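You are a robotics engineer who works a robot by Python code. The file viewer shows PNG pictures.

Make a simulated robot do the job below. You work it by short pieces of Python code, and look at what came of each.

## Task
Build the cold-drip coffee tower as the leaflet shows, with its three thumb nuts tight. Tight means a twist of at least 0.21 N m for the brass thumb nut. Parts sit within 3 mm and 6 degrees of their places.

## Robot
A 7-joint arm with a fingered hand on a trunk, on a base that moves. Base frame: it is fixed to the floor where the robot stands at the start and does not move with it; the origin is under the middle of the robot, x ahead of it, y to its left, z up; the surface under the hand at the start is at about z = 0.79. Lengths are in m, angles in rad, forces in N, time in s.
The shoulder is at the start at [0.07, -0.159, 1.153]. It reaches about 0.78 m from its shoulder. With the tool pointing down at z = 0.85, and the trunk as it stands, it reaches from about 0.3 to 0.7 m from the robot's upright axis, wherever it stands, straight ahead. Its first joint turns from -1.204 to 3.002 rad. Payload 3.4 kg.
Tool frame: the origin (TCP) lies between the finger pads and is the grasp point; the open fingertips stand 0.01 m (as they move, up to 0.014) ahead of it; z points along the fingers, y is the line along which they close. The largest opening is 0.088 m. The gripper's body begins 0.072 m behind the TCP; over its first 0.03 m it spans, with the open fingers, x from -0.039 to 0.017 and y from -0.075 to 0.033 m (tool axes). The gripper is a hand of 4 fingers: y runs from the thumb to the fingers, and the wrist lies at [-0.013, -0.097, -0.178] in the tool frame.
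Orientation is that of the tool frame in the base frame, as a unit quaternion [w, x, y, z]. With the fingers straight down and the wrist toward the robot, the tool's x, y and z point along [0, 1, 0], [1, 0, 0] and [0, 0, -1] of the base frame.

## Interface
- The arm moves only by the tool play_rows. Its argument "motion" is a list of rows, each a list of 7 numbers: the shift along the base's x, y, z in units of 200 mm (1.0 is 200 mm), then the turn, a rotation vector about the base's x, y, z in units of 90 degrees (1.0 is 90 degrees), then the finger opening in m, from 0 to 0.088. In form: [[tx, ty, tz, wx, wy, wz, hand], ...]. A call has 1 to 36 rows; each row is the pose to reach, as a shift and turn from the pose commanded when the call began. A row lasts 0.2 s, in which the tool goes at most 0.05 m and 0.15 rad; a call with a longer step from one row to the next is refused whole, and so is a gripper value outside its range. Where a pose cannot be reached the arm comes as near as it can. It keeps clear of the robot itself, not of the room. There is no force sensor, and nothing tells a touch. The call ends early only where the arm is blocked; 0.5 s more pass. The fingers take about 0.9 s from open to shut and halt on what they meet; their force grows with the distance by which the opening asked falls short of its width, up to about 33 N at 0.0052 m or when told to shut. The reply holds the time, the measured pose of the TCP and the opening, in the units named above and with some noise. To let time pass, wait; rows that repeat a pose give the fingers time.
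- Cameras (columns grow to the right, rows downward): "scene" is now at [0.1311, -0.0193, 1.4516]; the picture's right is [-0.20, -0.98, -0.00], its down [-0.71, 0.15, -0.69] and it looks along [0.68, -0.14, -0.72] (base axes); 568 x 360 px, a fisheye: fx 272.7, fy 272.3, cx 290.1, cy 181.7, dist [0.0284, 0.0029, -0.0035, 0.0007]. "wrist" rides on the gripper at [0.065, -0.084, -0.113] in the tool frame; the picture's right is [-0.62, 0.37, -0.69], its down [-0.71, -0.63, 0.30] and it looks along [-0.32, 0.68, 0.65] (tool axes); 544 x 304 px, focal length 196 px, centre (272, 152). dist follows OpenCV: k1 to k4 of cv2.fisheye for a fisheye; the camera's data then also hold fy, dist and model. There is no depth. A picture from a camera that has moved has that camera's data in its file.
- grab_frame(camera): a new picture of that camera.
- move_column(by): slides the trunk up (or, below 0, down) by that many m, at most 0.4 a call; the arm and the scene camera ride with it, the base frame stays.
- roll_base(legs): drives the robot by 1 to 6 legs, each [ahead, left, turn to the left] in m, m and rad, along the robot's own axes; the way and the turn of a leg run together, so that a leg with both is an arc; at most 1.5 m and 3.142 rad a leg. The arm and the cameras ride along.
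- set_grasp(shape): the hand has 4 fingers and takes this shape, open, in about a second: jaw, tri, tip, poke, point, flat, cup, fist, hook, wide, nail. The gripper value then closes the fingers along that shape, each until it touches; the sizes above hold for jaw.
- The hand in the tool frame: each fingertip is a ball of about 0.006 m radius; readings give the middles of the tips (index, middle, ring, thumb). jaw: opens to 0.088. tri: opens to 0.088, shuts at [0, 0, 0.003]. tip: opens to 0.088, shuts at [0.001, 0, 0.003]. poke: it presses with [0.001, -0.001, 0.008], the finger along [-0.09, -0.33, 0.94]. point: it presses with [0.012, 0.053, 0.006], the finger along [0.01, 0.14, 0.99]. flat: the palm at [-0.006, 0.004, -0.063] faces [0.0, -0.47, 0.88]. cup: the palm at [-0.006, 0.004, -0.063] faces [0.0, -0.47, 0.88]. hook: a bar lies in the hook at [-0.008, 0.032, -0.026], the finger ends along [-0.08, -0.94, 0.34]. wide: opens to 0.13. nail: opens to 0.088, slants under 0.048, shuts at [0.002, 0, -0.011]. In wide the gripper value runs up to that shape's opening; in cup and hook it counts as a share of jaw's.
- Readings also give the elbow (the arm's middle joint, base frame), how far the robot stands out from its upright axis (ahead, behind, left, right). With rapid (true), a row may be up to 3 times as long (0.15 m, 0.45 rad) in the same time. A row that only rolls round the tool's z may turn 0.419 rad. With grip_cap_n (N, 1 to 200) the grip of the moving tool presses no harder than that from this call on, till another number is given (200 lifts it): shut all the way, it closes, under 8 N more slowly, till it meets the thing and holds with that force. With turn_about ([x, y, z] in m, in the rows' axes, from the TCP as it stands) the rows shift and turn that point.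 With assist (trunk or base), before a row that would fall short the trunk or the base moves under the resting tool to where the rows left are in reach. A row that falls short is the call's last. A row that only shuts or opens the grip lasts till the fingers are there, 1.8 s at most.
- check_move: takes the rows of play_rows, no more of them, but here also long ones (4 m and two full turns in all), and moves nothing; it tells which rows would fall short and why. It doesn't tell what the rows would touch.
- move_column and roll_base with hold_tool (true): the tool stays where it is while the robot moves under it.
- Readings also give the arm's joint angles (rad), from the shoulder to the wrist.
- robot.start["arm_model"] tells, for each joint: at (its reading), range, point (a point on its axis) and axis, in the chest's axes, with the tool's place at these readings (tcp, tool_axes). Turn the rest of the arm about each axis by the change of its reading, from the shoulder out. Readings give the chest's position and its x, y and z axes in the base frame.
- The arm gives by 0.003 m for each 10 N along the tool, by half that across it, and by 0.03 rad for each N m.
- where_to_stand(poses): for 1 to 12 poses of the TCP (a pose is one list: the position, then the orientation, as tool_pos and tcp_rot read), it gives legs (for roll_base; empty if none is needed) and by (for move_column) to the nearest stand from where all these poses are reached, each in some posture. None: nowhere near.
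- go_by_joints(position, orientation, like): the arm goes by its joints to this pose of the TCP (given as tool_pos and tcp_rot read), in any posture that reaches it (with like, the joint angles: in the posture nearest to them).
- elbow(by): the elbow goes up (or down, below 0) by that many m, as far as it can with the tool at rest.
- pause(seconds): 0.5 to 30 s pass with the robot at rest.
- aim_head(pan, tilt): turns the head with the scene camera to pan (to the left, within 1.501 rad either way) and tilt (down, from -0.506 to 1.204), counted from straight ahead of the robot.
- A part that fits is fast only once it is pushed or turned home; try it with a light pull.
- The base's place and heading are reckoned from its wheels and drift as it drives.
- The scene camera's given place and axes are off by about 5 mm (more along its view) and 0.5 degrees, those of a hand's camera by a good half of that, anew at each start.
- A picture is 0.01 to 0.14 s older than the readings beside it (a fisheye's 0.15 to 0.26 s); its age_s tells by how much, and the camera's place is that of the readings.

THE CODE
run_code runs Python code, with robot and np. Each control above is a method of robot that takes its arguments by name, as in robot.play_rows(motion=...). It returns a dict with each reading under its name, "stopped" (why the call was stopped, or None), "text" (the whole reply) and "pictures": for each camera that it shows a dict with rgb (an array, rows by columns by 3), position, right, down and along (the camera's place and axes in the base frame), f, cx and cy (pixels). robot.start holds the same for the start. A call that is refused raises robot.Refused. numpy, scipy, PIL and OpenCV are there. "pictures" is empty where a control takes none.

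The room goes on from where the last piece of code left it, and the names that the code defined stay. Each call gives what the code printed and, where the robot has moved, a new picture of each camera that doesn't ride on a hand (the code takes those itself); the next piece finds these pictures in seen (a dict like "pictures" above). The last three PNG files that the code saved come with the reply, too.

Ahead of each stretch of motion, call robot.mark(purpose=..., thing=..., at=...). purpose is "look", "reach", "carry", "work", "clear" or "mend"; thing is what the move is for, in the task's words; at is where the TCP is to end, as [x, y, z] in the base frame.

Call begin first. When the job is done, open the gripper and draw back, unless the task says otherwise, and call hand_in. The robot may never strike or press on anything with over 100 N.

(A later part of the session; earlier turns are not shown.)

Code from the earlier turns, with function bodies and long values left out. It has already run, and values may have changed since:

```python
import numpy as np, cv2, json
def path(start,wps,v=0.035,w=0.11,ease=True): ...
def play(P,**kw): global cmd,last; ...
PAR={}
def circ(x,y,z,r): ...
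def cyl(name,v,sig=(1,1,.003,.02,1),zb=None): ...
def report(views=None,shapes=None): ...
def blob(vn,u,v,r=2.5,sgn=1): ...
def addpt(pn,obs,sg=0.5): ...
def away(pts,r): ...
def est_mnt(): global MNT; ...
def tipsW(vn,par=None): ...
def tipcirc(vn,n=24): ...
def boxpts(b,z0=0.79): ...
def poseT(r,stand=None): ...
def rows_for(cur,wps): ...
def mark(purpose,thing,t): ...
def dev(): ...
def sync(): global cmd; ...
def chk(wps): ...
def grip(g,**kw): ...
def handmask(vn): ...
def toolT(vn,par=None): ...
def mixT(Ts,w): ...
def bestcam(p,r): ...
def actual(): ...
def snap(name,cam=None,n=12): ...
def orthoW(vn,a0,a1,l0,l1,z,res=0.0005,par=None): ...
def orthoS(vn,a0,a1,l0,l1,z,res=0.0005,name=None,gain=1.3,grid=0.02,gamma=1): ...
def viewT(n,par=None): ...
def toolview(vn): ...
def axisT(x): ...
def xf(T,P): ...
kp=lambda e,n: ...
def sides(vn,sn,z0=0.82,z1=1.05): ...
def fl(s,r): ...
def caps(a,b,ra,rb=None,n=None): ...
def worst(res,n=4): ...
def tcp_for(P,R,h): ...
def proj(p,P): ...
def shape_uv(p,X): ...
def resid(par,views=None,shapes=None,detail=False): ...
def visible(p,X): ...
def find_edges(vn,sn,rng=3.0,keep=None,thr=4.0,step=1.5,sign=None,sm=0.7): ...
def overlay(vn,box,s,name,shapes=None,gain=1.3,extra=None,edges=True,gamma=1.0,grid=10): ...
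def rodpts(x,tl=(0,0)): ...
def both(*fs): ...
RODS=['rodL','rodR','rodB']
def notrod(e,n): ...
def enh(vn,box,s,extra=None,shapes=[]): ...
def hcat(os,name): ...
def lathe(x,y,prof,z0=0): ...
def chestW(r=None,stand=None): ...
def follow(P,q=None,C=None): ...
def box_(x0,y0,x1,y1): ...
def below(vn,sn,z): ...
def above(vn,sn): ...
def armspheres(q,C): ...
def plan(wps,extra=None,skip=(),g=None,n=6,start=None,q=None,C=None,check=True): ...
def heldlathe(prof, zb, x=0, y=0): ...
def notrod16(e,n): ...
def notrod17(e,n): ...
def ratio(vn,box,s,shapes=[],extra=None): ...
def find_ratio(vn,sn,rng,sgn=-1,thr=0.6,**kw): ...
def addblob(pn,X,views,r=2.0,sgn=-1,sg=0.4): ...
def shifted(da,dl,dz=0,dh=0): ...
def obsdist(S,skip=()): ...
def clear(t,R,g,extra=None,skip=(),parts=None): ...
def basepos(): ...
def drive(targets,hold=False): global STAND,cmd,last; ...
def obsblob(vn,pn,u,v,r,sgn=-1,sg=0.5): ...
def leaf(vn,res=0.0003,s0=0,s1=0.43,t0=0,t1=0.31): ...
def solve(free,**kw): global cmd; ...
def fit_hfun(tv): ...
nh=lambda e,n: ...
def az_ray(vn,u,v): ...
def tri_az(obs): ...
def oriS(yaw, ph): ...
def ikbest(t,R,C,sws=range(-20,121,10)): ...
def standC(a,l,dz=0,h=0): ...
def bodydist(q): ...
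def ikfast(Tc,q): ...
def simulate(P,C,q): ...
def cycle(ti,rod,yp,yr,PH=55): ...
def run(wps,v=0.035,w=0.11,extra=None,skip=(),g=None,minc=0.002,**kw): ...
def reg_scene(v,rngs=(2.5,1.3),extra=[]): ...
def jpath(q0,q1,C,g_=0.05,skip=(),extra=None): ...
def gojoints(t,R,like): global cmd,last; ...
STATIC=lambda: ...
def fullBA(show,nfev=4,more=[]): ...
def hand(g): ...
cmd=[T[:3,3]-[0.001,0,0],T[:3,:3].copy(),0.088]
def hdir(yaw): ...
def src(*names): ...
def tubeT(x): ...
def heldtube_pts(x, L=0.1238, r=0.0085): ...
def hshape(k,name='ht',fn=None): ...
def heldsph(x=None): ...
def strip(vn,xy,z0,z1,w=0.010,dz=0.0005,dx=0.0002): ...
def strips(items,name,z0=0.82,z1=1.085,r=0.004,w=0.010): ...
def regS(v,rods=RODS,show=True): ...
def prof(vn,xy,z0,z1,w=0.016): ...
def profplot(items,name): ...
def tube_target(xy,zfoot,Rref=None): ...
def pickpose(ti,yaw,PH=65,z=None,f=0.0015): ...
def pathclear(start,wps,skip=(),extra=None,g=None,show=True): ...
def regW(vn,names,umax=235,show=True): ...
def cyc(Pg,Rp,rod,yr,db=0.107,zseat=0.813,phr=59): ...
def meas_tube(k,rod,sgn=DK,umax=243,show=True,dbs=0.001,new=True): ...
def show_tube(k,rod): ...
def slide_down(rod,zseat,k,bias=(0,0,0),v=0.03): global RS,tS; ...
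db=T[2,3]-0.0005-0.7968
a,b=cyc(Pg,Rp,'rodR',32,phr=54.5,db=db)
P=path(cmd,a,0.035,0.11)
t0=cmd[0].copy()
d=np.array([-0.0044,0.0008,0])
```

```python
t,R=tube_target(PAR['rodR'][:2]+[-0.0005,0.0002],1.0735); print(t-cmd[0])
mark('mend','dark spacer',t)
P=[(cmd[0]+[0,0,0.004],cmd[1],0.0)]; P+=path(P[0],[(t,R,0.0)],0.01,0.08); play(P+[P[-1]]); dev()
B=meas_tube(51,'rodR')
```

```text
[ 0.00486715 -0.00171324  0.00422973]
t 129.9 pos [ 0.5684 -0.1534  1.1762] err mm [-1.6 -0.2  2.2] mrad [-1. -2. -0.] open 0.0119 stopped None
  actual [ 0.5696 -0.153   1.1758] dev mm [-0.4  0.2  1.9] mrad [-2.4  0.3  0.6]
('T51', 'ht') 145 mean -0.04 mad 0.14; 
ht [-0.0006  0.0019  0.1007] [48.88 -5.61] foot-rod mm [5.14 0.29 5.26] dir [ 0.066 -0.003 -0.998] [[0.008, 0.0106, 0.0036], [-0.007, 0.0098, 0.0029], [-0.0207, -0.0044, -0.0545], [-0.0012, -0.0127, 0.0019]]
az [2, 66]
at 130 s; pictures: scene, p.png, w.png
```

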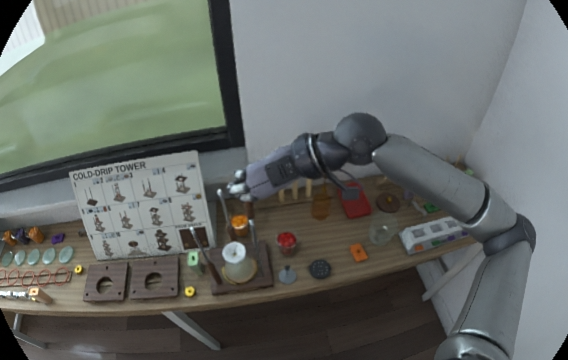

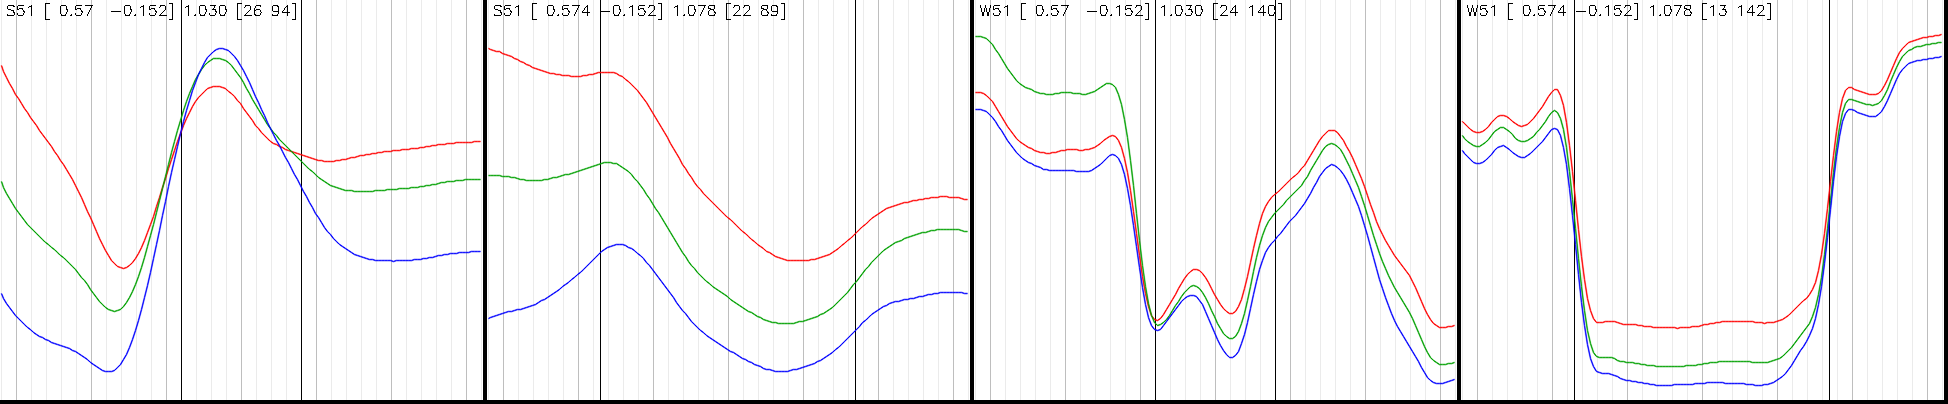

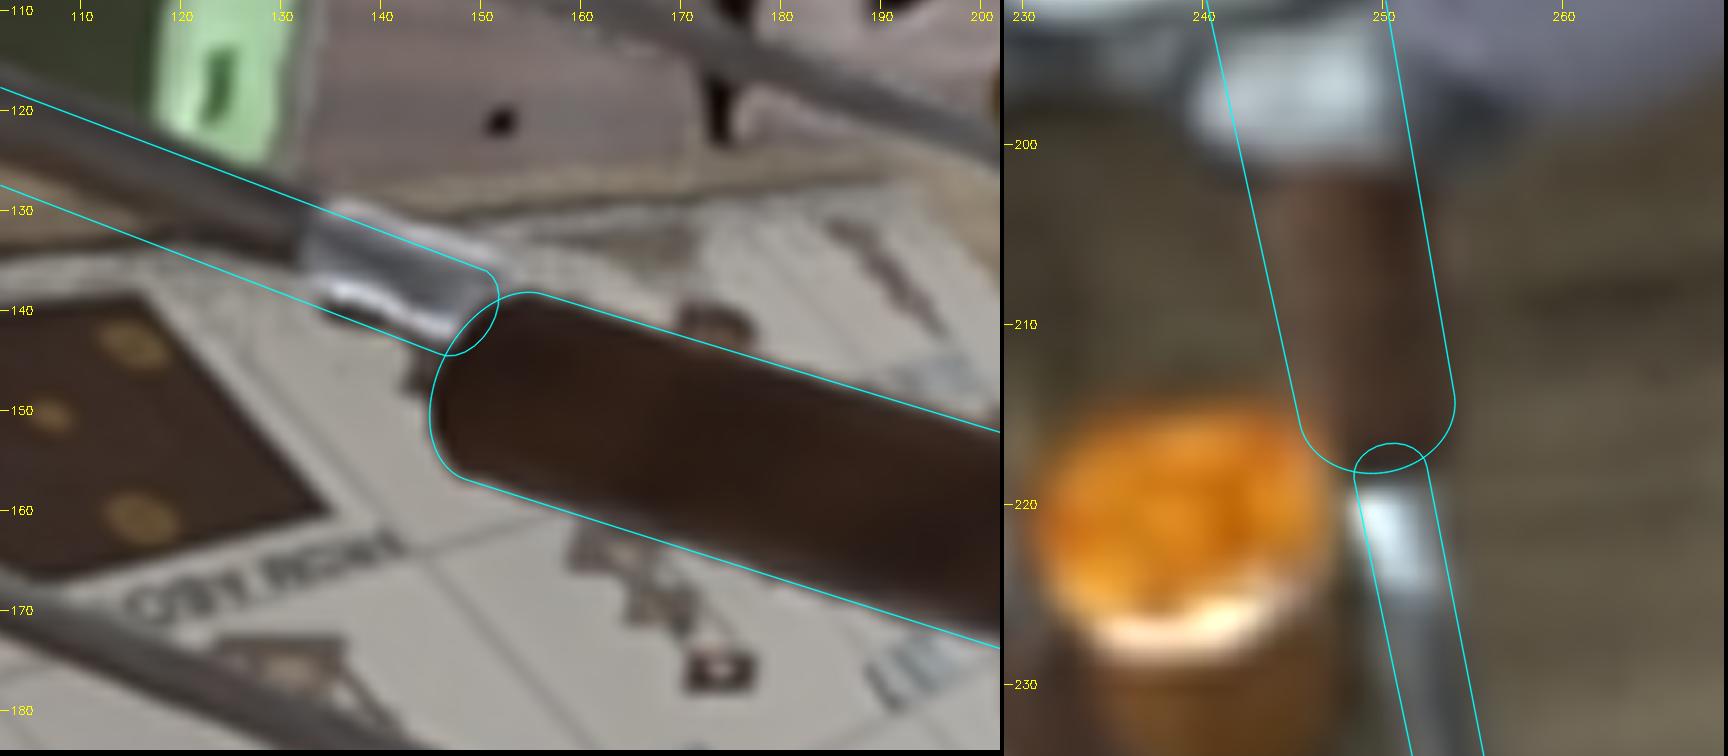

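```python
t=cmd[0]+[-0.0068,0.0003,-0.002]
play([((t+cmd[0])/2,cmd[1],0.0),(t,cmd[1],0.0),(t,cmd[1],0.0)],grip_cap_n=2.5); dev()
B=meas_tube(52,'rodR')
```

```text
t 131.3 pos [ 0.5608 -0.1543  1.1717] err mm [-2.4 -1.4 -0.3] mrad [-1. -2. -0.] open 0.0124 stopped None
  actual [ 0.5623 -0.1529  1.1721] dev mm [-0.9  0.   0.2] mrad [-2.7  0.2  0.8]
('T52', 'ht') 138 mean 0.02 mad 0.15; 
ht [-0.0004  0.0018  0.1006] [46.59 -4.56] foot-rod mm [0.58 4.1  1.96] dir [ 0.09   0.033 -0.995] [[0.0066, 0.0117, 0.0034], [-0.0086, 0.0102, 0.0021], [-0.0203, -0.0049, -0.0517], [-0.0002, -0.0133, 0.0017]]
az [2, 64]
at 131 s; pictures: scene, p.png, w.png
```

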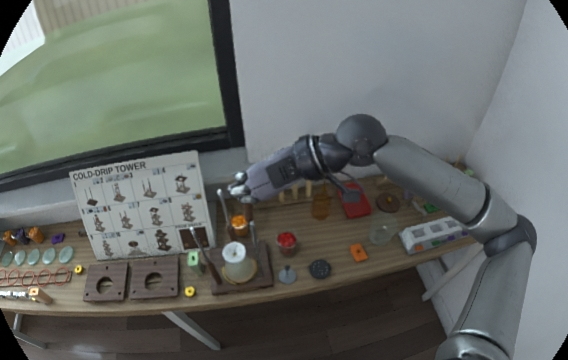

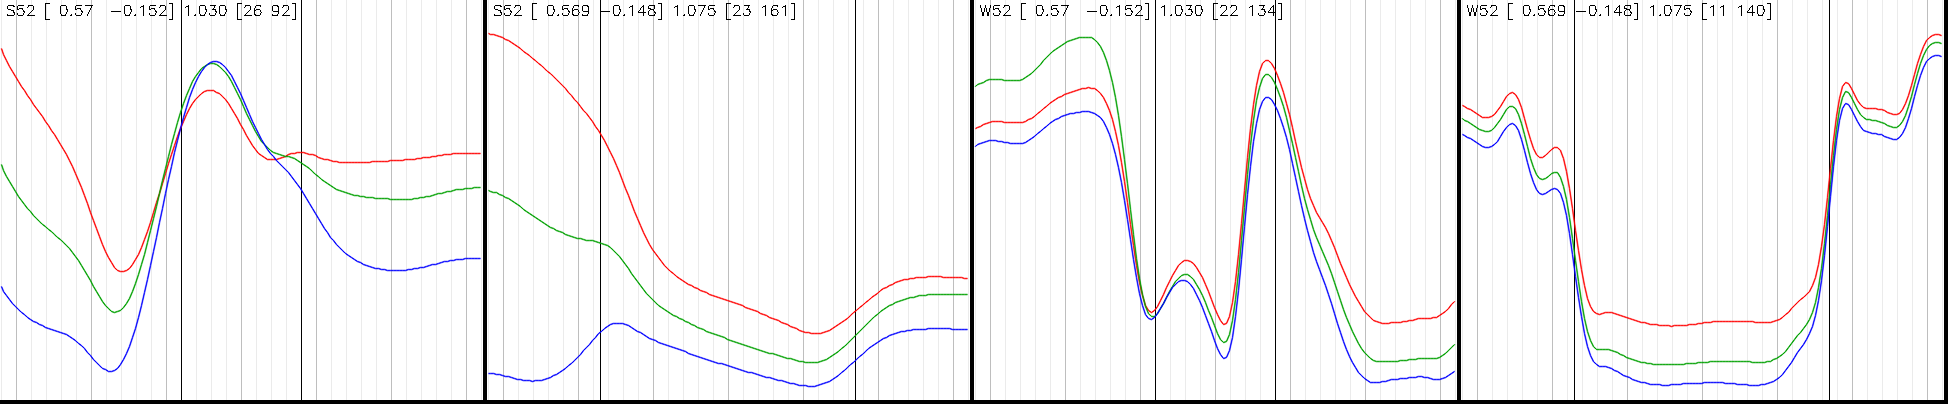

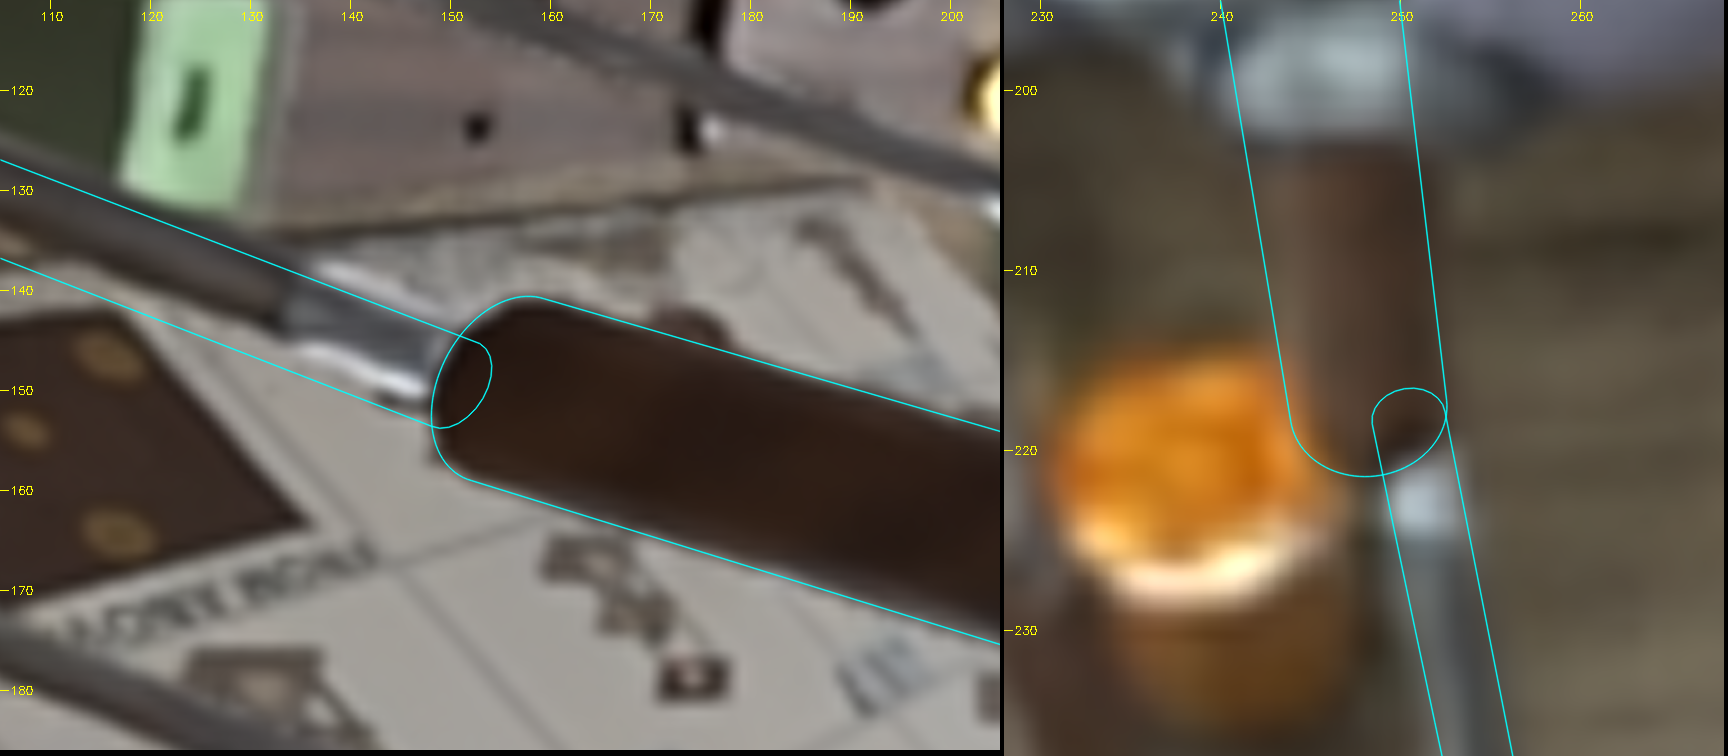

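```python
t0=cmd[0].copy(); d=np.array([-0.0030,-0.0038,0])
play([(t0+d+[0,0,0.0],cmd[1],0.0),(t0+d+[0,0,-0.003],cmd[1],0.0),(t0+d+[0,0,-0.007],cmd[1],0.0)]); dev()
PAR['ht'][3]-=0.015
B=meas_tube(53,'rodR',dbs=0.003)
```

```text
t 132.4 pos [ 0.56   -0.1575  1.1645] err mm [-0.2 -0.8 -0.5] mrad [-1. -2. -0.] open 0.0124 stopped None
  actual [ 0.5608 -0.1564  1.1654] dev mm [0.6 0.3 0.4] mrad [-1.5  0.5  1. ]
('T53', 'ht') 121 mean 0.06 mad 0.16; 
ht [-0.0007  0.002   0.1009] [43.52 -3.21] foot-rod mm [ 2.01  5.5  -4.54] dir [ 0.123  0.082 -0.989] [[0.0067, 0.0098, 0.0034], [-0.0074, 0.0092, 0.0023], [-0.0208, -0.0055, -0.0502], [-0.0008, -0.0116, 0.0022]]
az [2, 64]
at 132 s; pictures: scene, p.png, w.png
```

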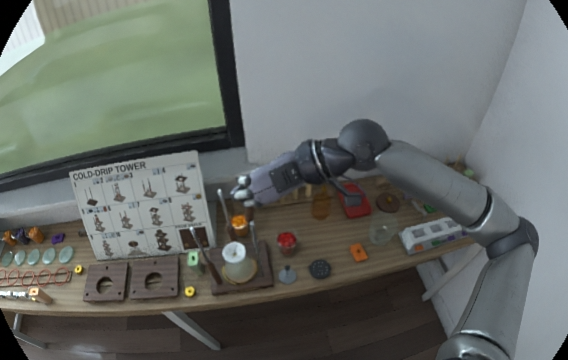

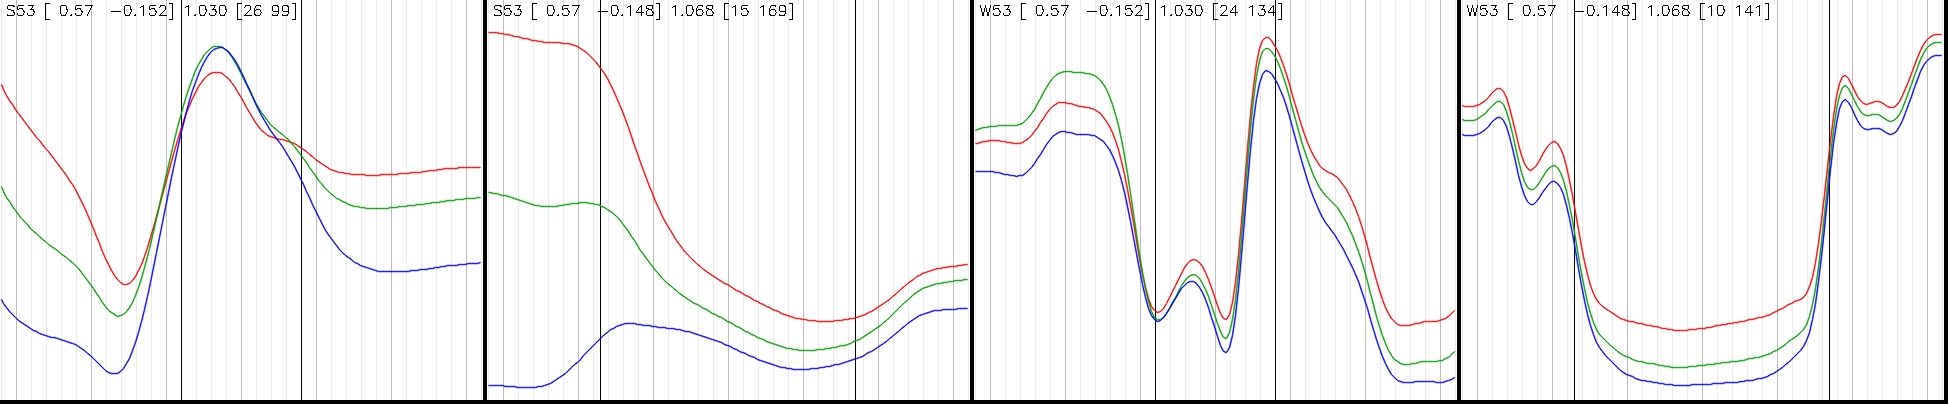

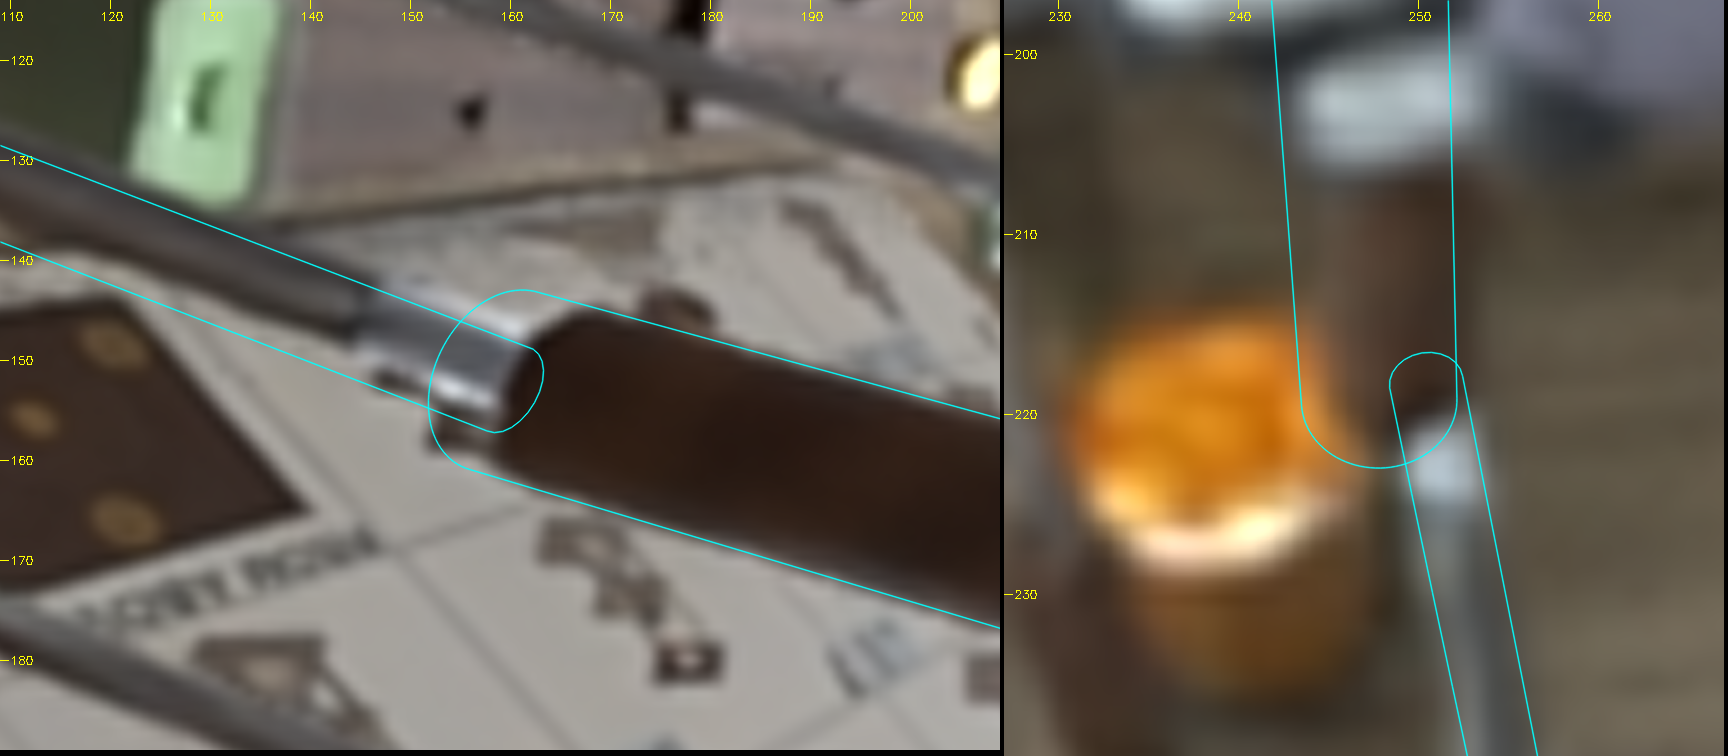

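```python
for n in RODS: PAR[n][3]=1.0712
PAR['ht'][:]=[-0.0007,0.002,0.0935,np.radians(43),np.radians(-3)]
B=meas_tube(53,'rodR',new=False,dbs=0.0005)
hcat([overlay('W53',(220,120,370,240),6,None,shapes=['ht@53'],gain=2.2,extra=tipcirc('W53')),overlay('W53',(220,120,370,240),6,None,shapes=[],gain=2.2)],'w2.png')
```

```text
('T53', 'ht') 124 mean 0.05 mad 0.14; 
ht [-0.0009  0.0021  0.0934] [43.56 -3.45] foot-rod mm [1.1  4.52 1.62] dir [ 0.124  0.078 -0.989] [[0.0067, 0.0098, 0.0034], [-0.0074, 0.0092, 0.0023], [-0.0208, -0.0055, -0.0502], [-0.0008, -0.0116, 0.0022]]
az [2, 64]
at 132 s; pictures: p.png, w.png, w2.png
```

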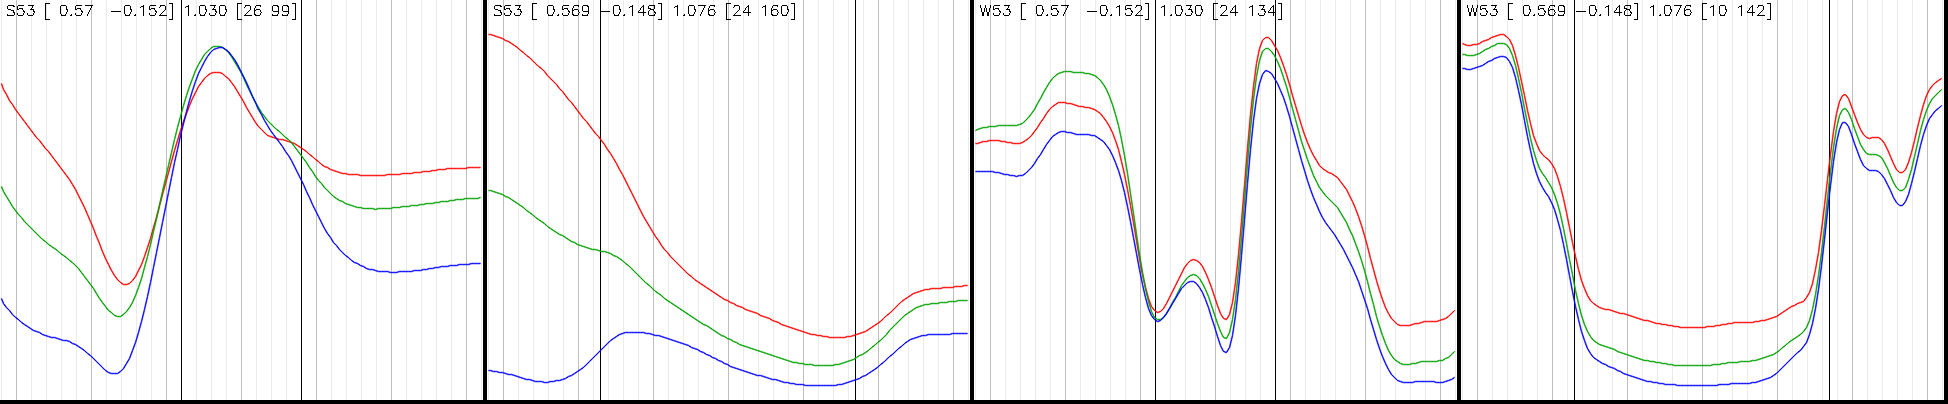

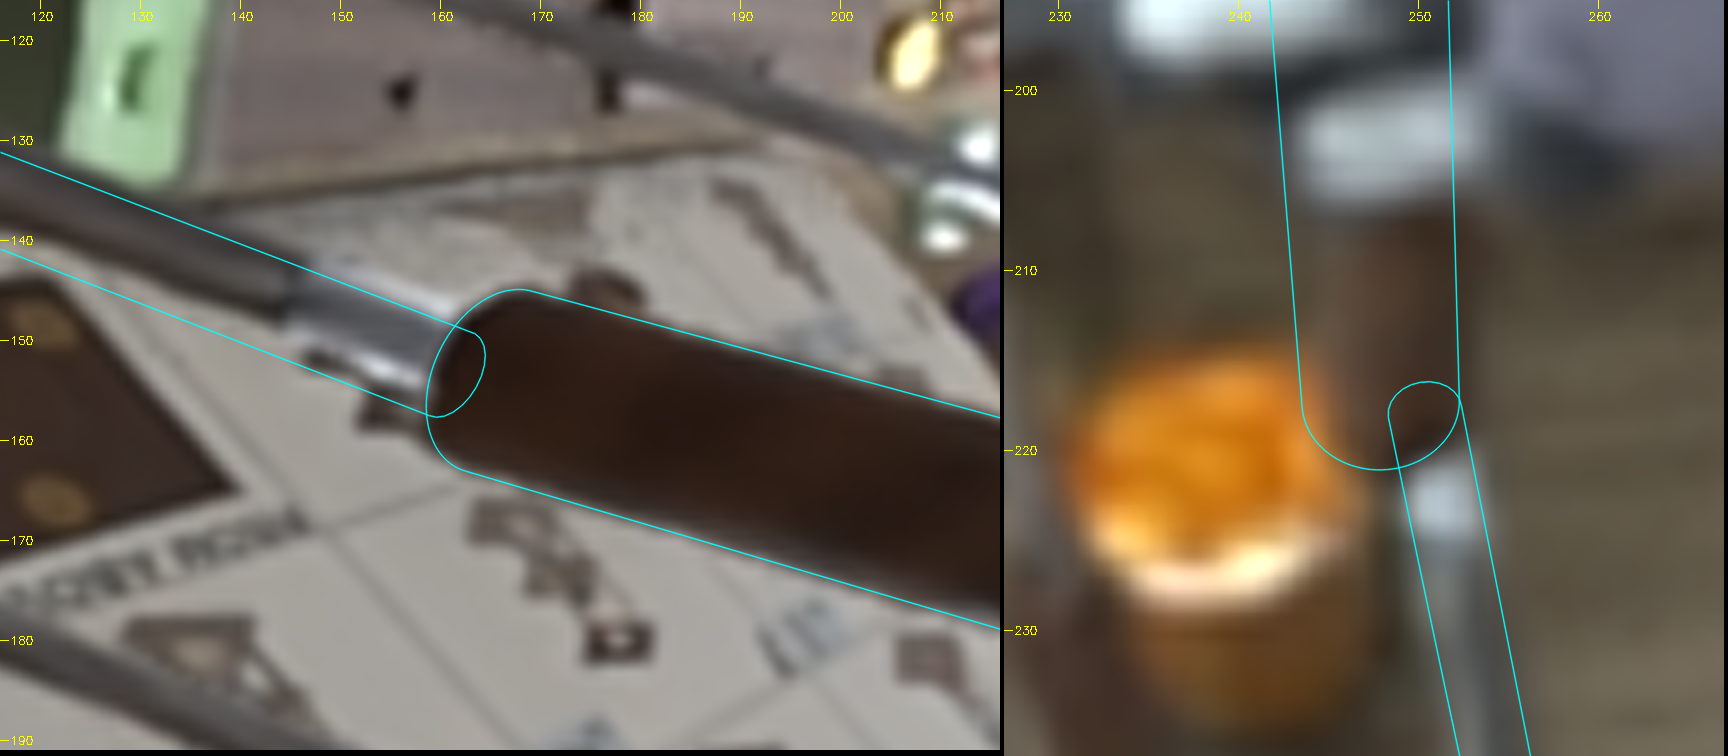

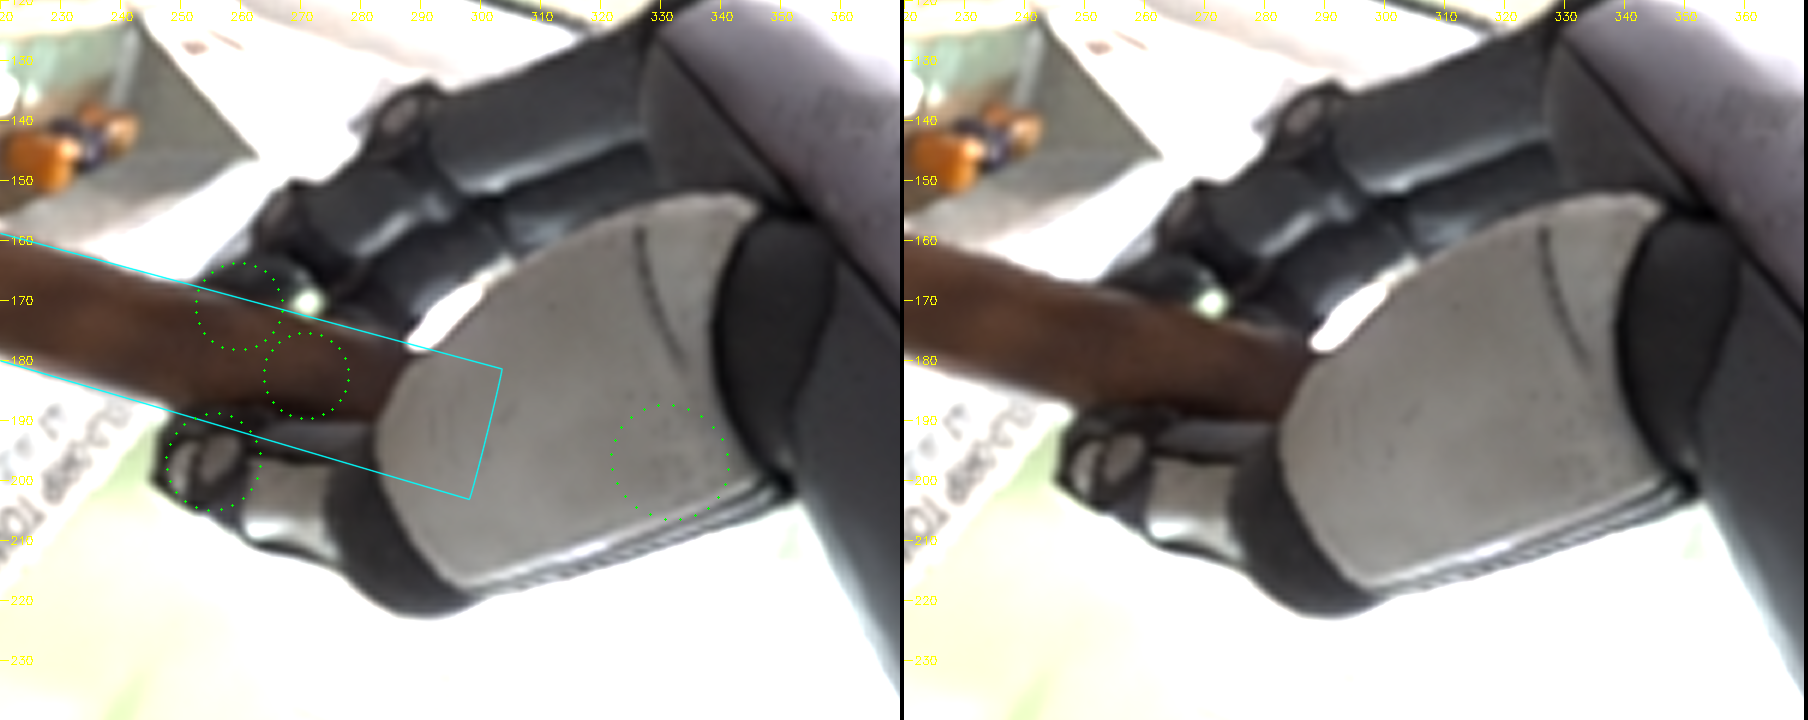

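```python
t,R=tube_target(PAR['rodR'][:2]+[-0.0025,-0.0005],1.0785); print(t-cmd[0])
P=[(cmd[0]+[0,0,0.006],cmd[1],0.0)]; P+=path(P[0],[(t,R,0.0)],0.01,0.06); print(chk(P)); play(P+[P[-1]]); dev()
B=meas_tube(54,'rodR')
```

```text
[0.00864256 0.00260374 0.00699447]
every row is in reach
t 134.0 pos [ 0.5685 -0.1548  1.172 ] err mm [-0.3 -0.7  0.1] mrad [-1. -2.  5.] open 0.01 stopped None
  actual [ 0.5695 -0.154   1.1723] dev mm [0.7 0.1 0.4] mrad [-2.5 -1.7  3.6]
('T54', 'ht') 119 mean 0.03 mad 0.20; 
ht [-0.0006  0.002   0.0932] [43.11 -5.83] foot-rod mm [ 1.25 -3.45  7.94] dir [ 0.03  -0.034 -0.999] [[0.0081, 0.0092, 0.0037], [-0.0084, 0.0089, 0.0036], [-0.0208, -0.0055, -0.0502], [-0.0003, -0.0113, 0.0019]]
az [2, 67]
at 134 s; pictures: scene, p.png, w.png
```

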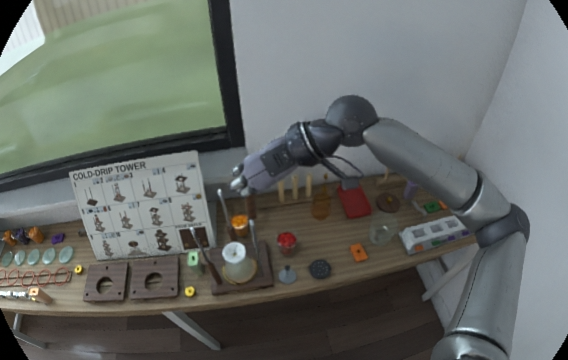

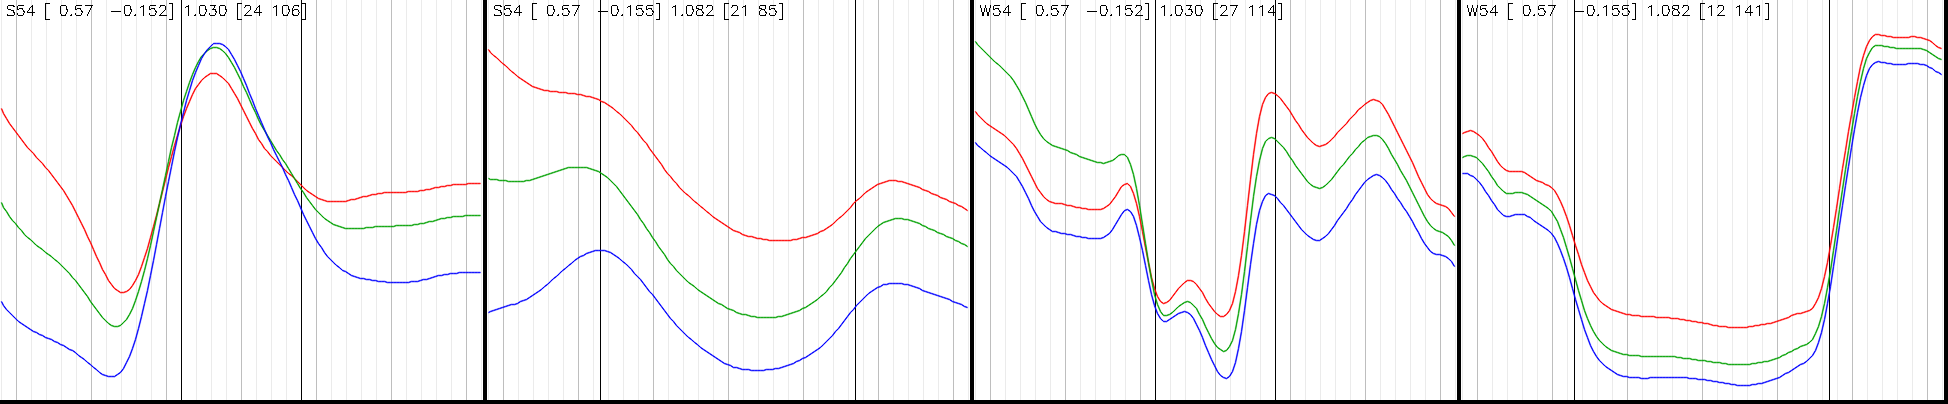

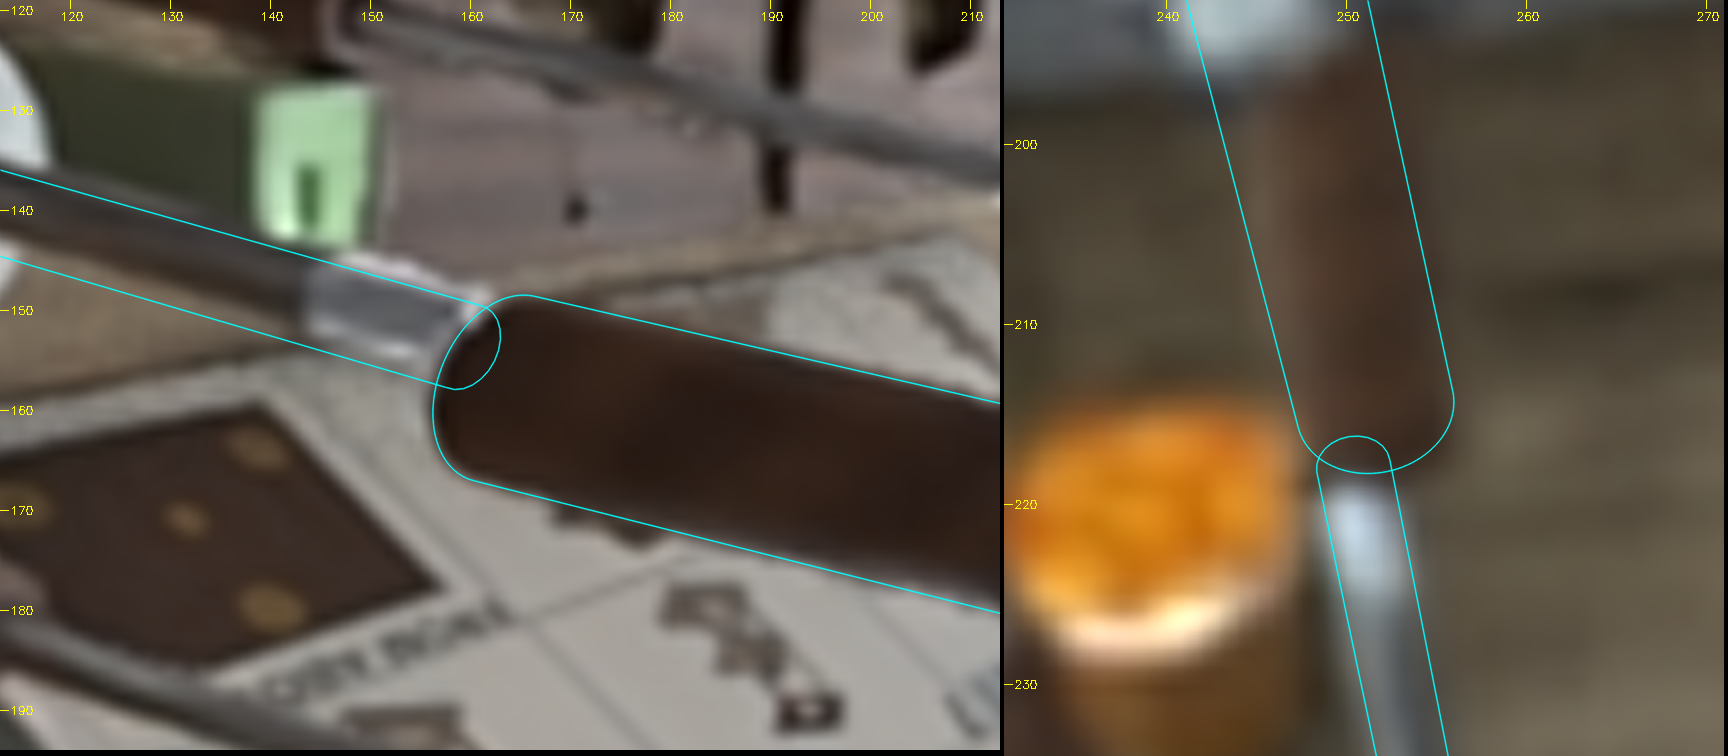

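```python
t=cmd[0]+[-0.0028,0.0034,-0.002]
play([(t,cmd[1],0.0),(t,cmd[1],0.0)]); dev()
B=meas_tube(55,'rodR')
```

```text
t 134.8 pos [ 0.5651 -0.1513  1.1702] err mm [-0.9 -0.6  0.3] mrad [-1. -2.  5.] open 0.01 stopped None
  actual [ 0.5657 -0.15    1.1704] dev mm [-0.3  0.8  0.5] mrad [-3.6 -1.9  4.3]
('T55', 'ht') 127 mean -0.02 mad 0.19; 
ht [-0.0003  0.0022  0.0931] [43.36 -5.93] foot-rod mm [-2.68  0.41  6.07] dir [ 0.028 -0.039 -0.999] [[0.0081, 0.0092, 0.0037], [-0.0084, 0.0089, 0.0036], [-0.0208, -0.0055, -0.0502], [-0.0003, -0.0113, 0.0019]]
az [2, 65]
at 135 s; pictures: scene, p.png, w.png
```

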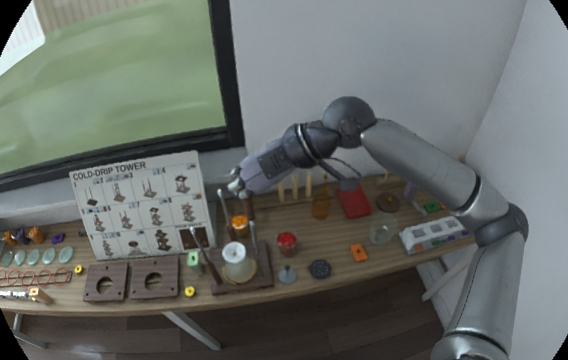

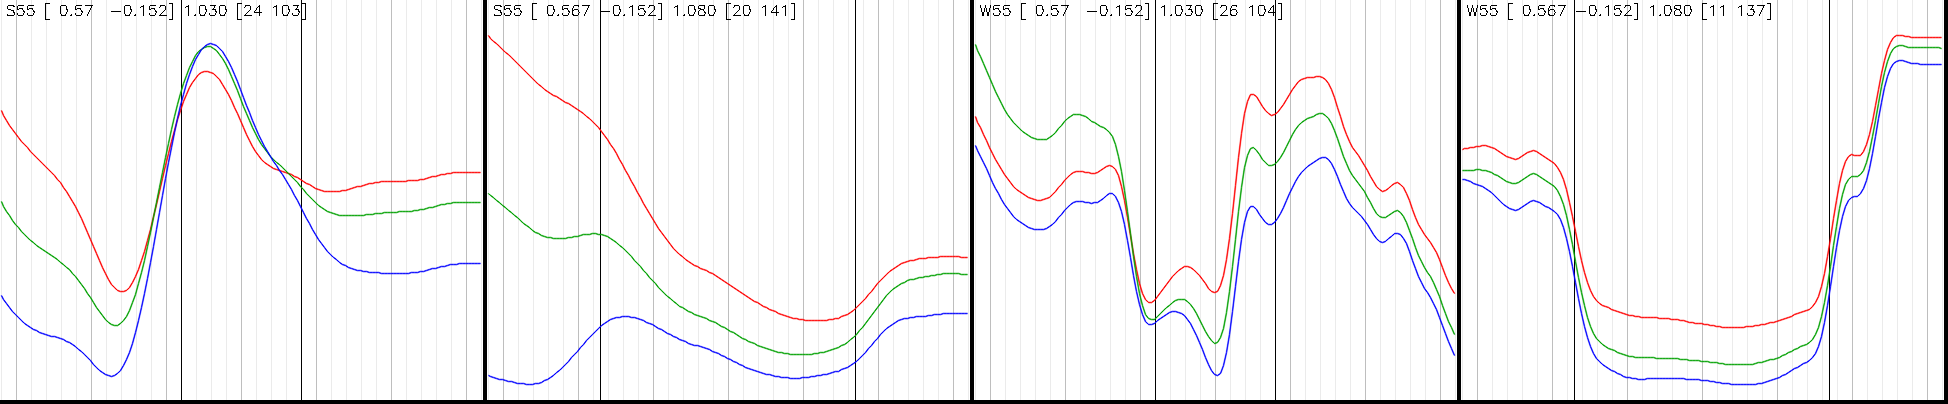

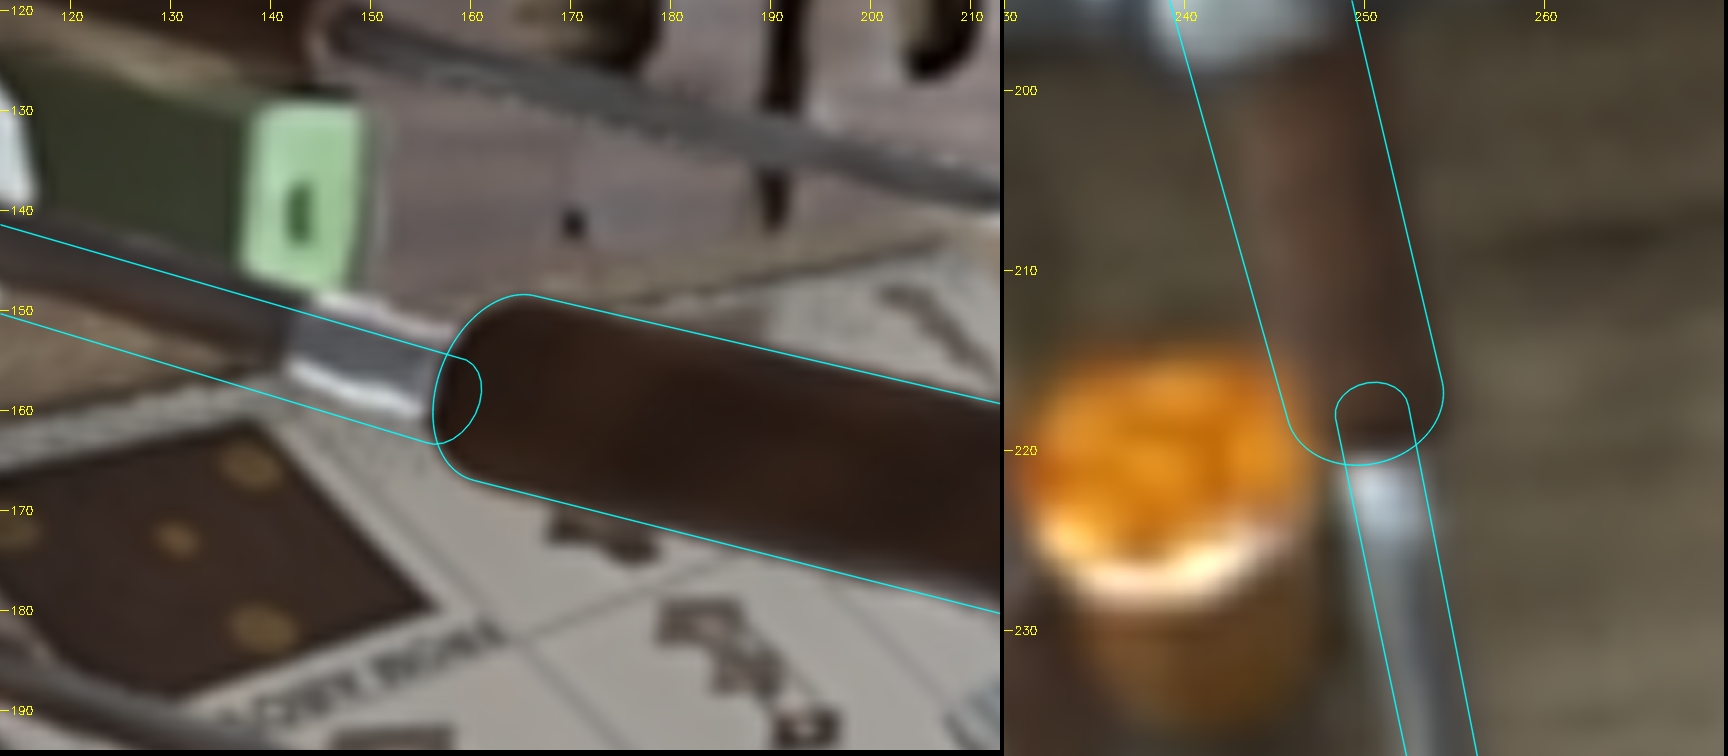

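```python
t0=cmd[0].copy(); d=np.array([0.0009,0.0005,0]); mark('carry','dark spacer',np.r_[PAR['rodR'][:2],0.91])
play([(t0+d+[0,0,-0.002],cmd[1],0.0),(t0+d+[0,0,-0.005],cmd[1],0.0),(t0+d+[0,0,-0.008],cmd[1],0.0),(t0+d+[0,0,-0.0105],cmd[1],0.0)]); dev()
B=meas_tube(56,'rodR')
```

```text
t 135.9 pos [ 0.5668 -0.1507  1.1605] err mm [-0.1 -0.5  1.1] mrad [-2. -5.  4.] open 0.0095 stopped None
  actual [ 0.5679 -0.15    1.1606] dev mm [1.  0.2 1.1] mrad [-3.2 -2.2  3.5]
('T56', 'ht') 127 mean 0.07 mad 0.18; 
ht [-0.0002  0.0023  0.0931] [44.1 -6. ] foot-rod mm [-1.28 -0.12 -3.7 ] dir [ 0.018 -0.046 -0.999] [[0.0081, 0.0092, 0.0037], [-0.0084, 0.0089, 0.0036], [-0.0208, -0.0055, -0.0502], [-0.0003, -0.0113, 0.0019]]
az [2, 66]
at 136 s; pictures: scene, p.png, w.png
```

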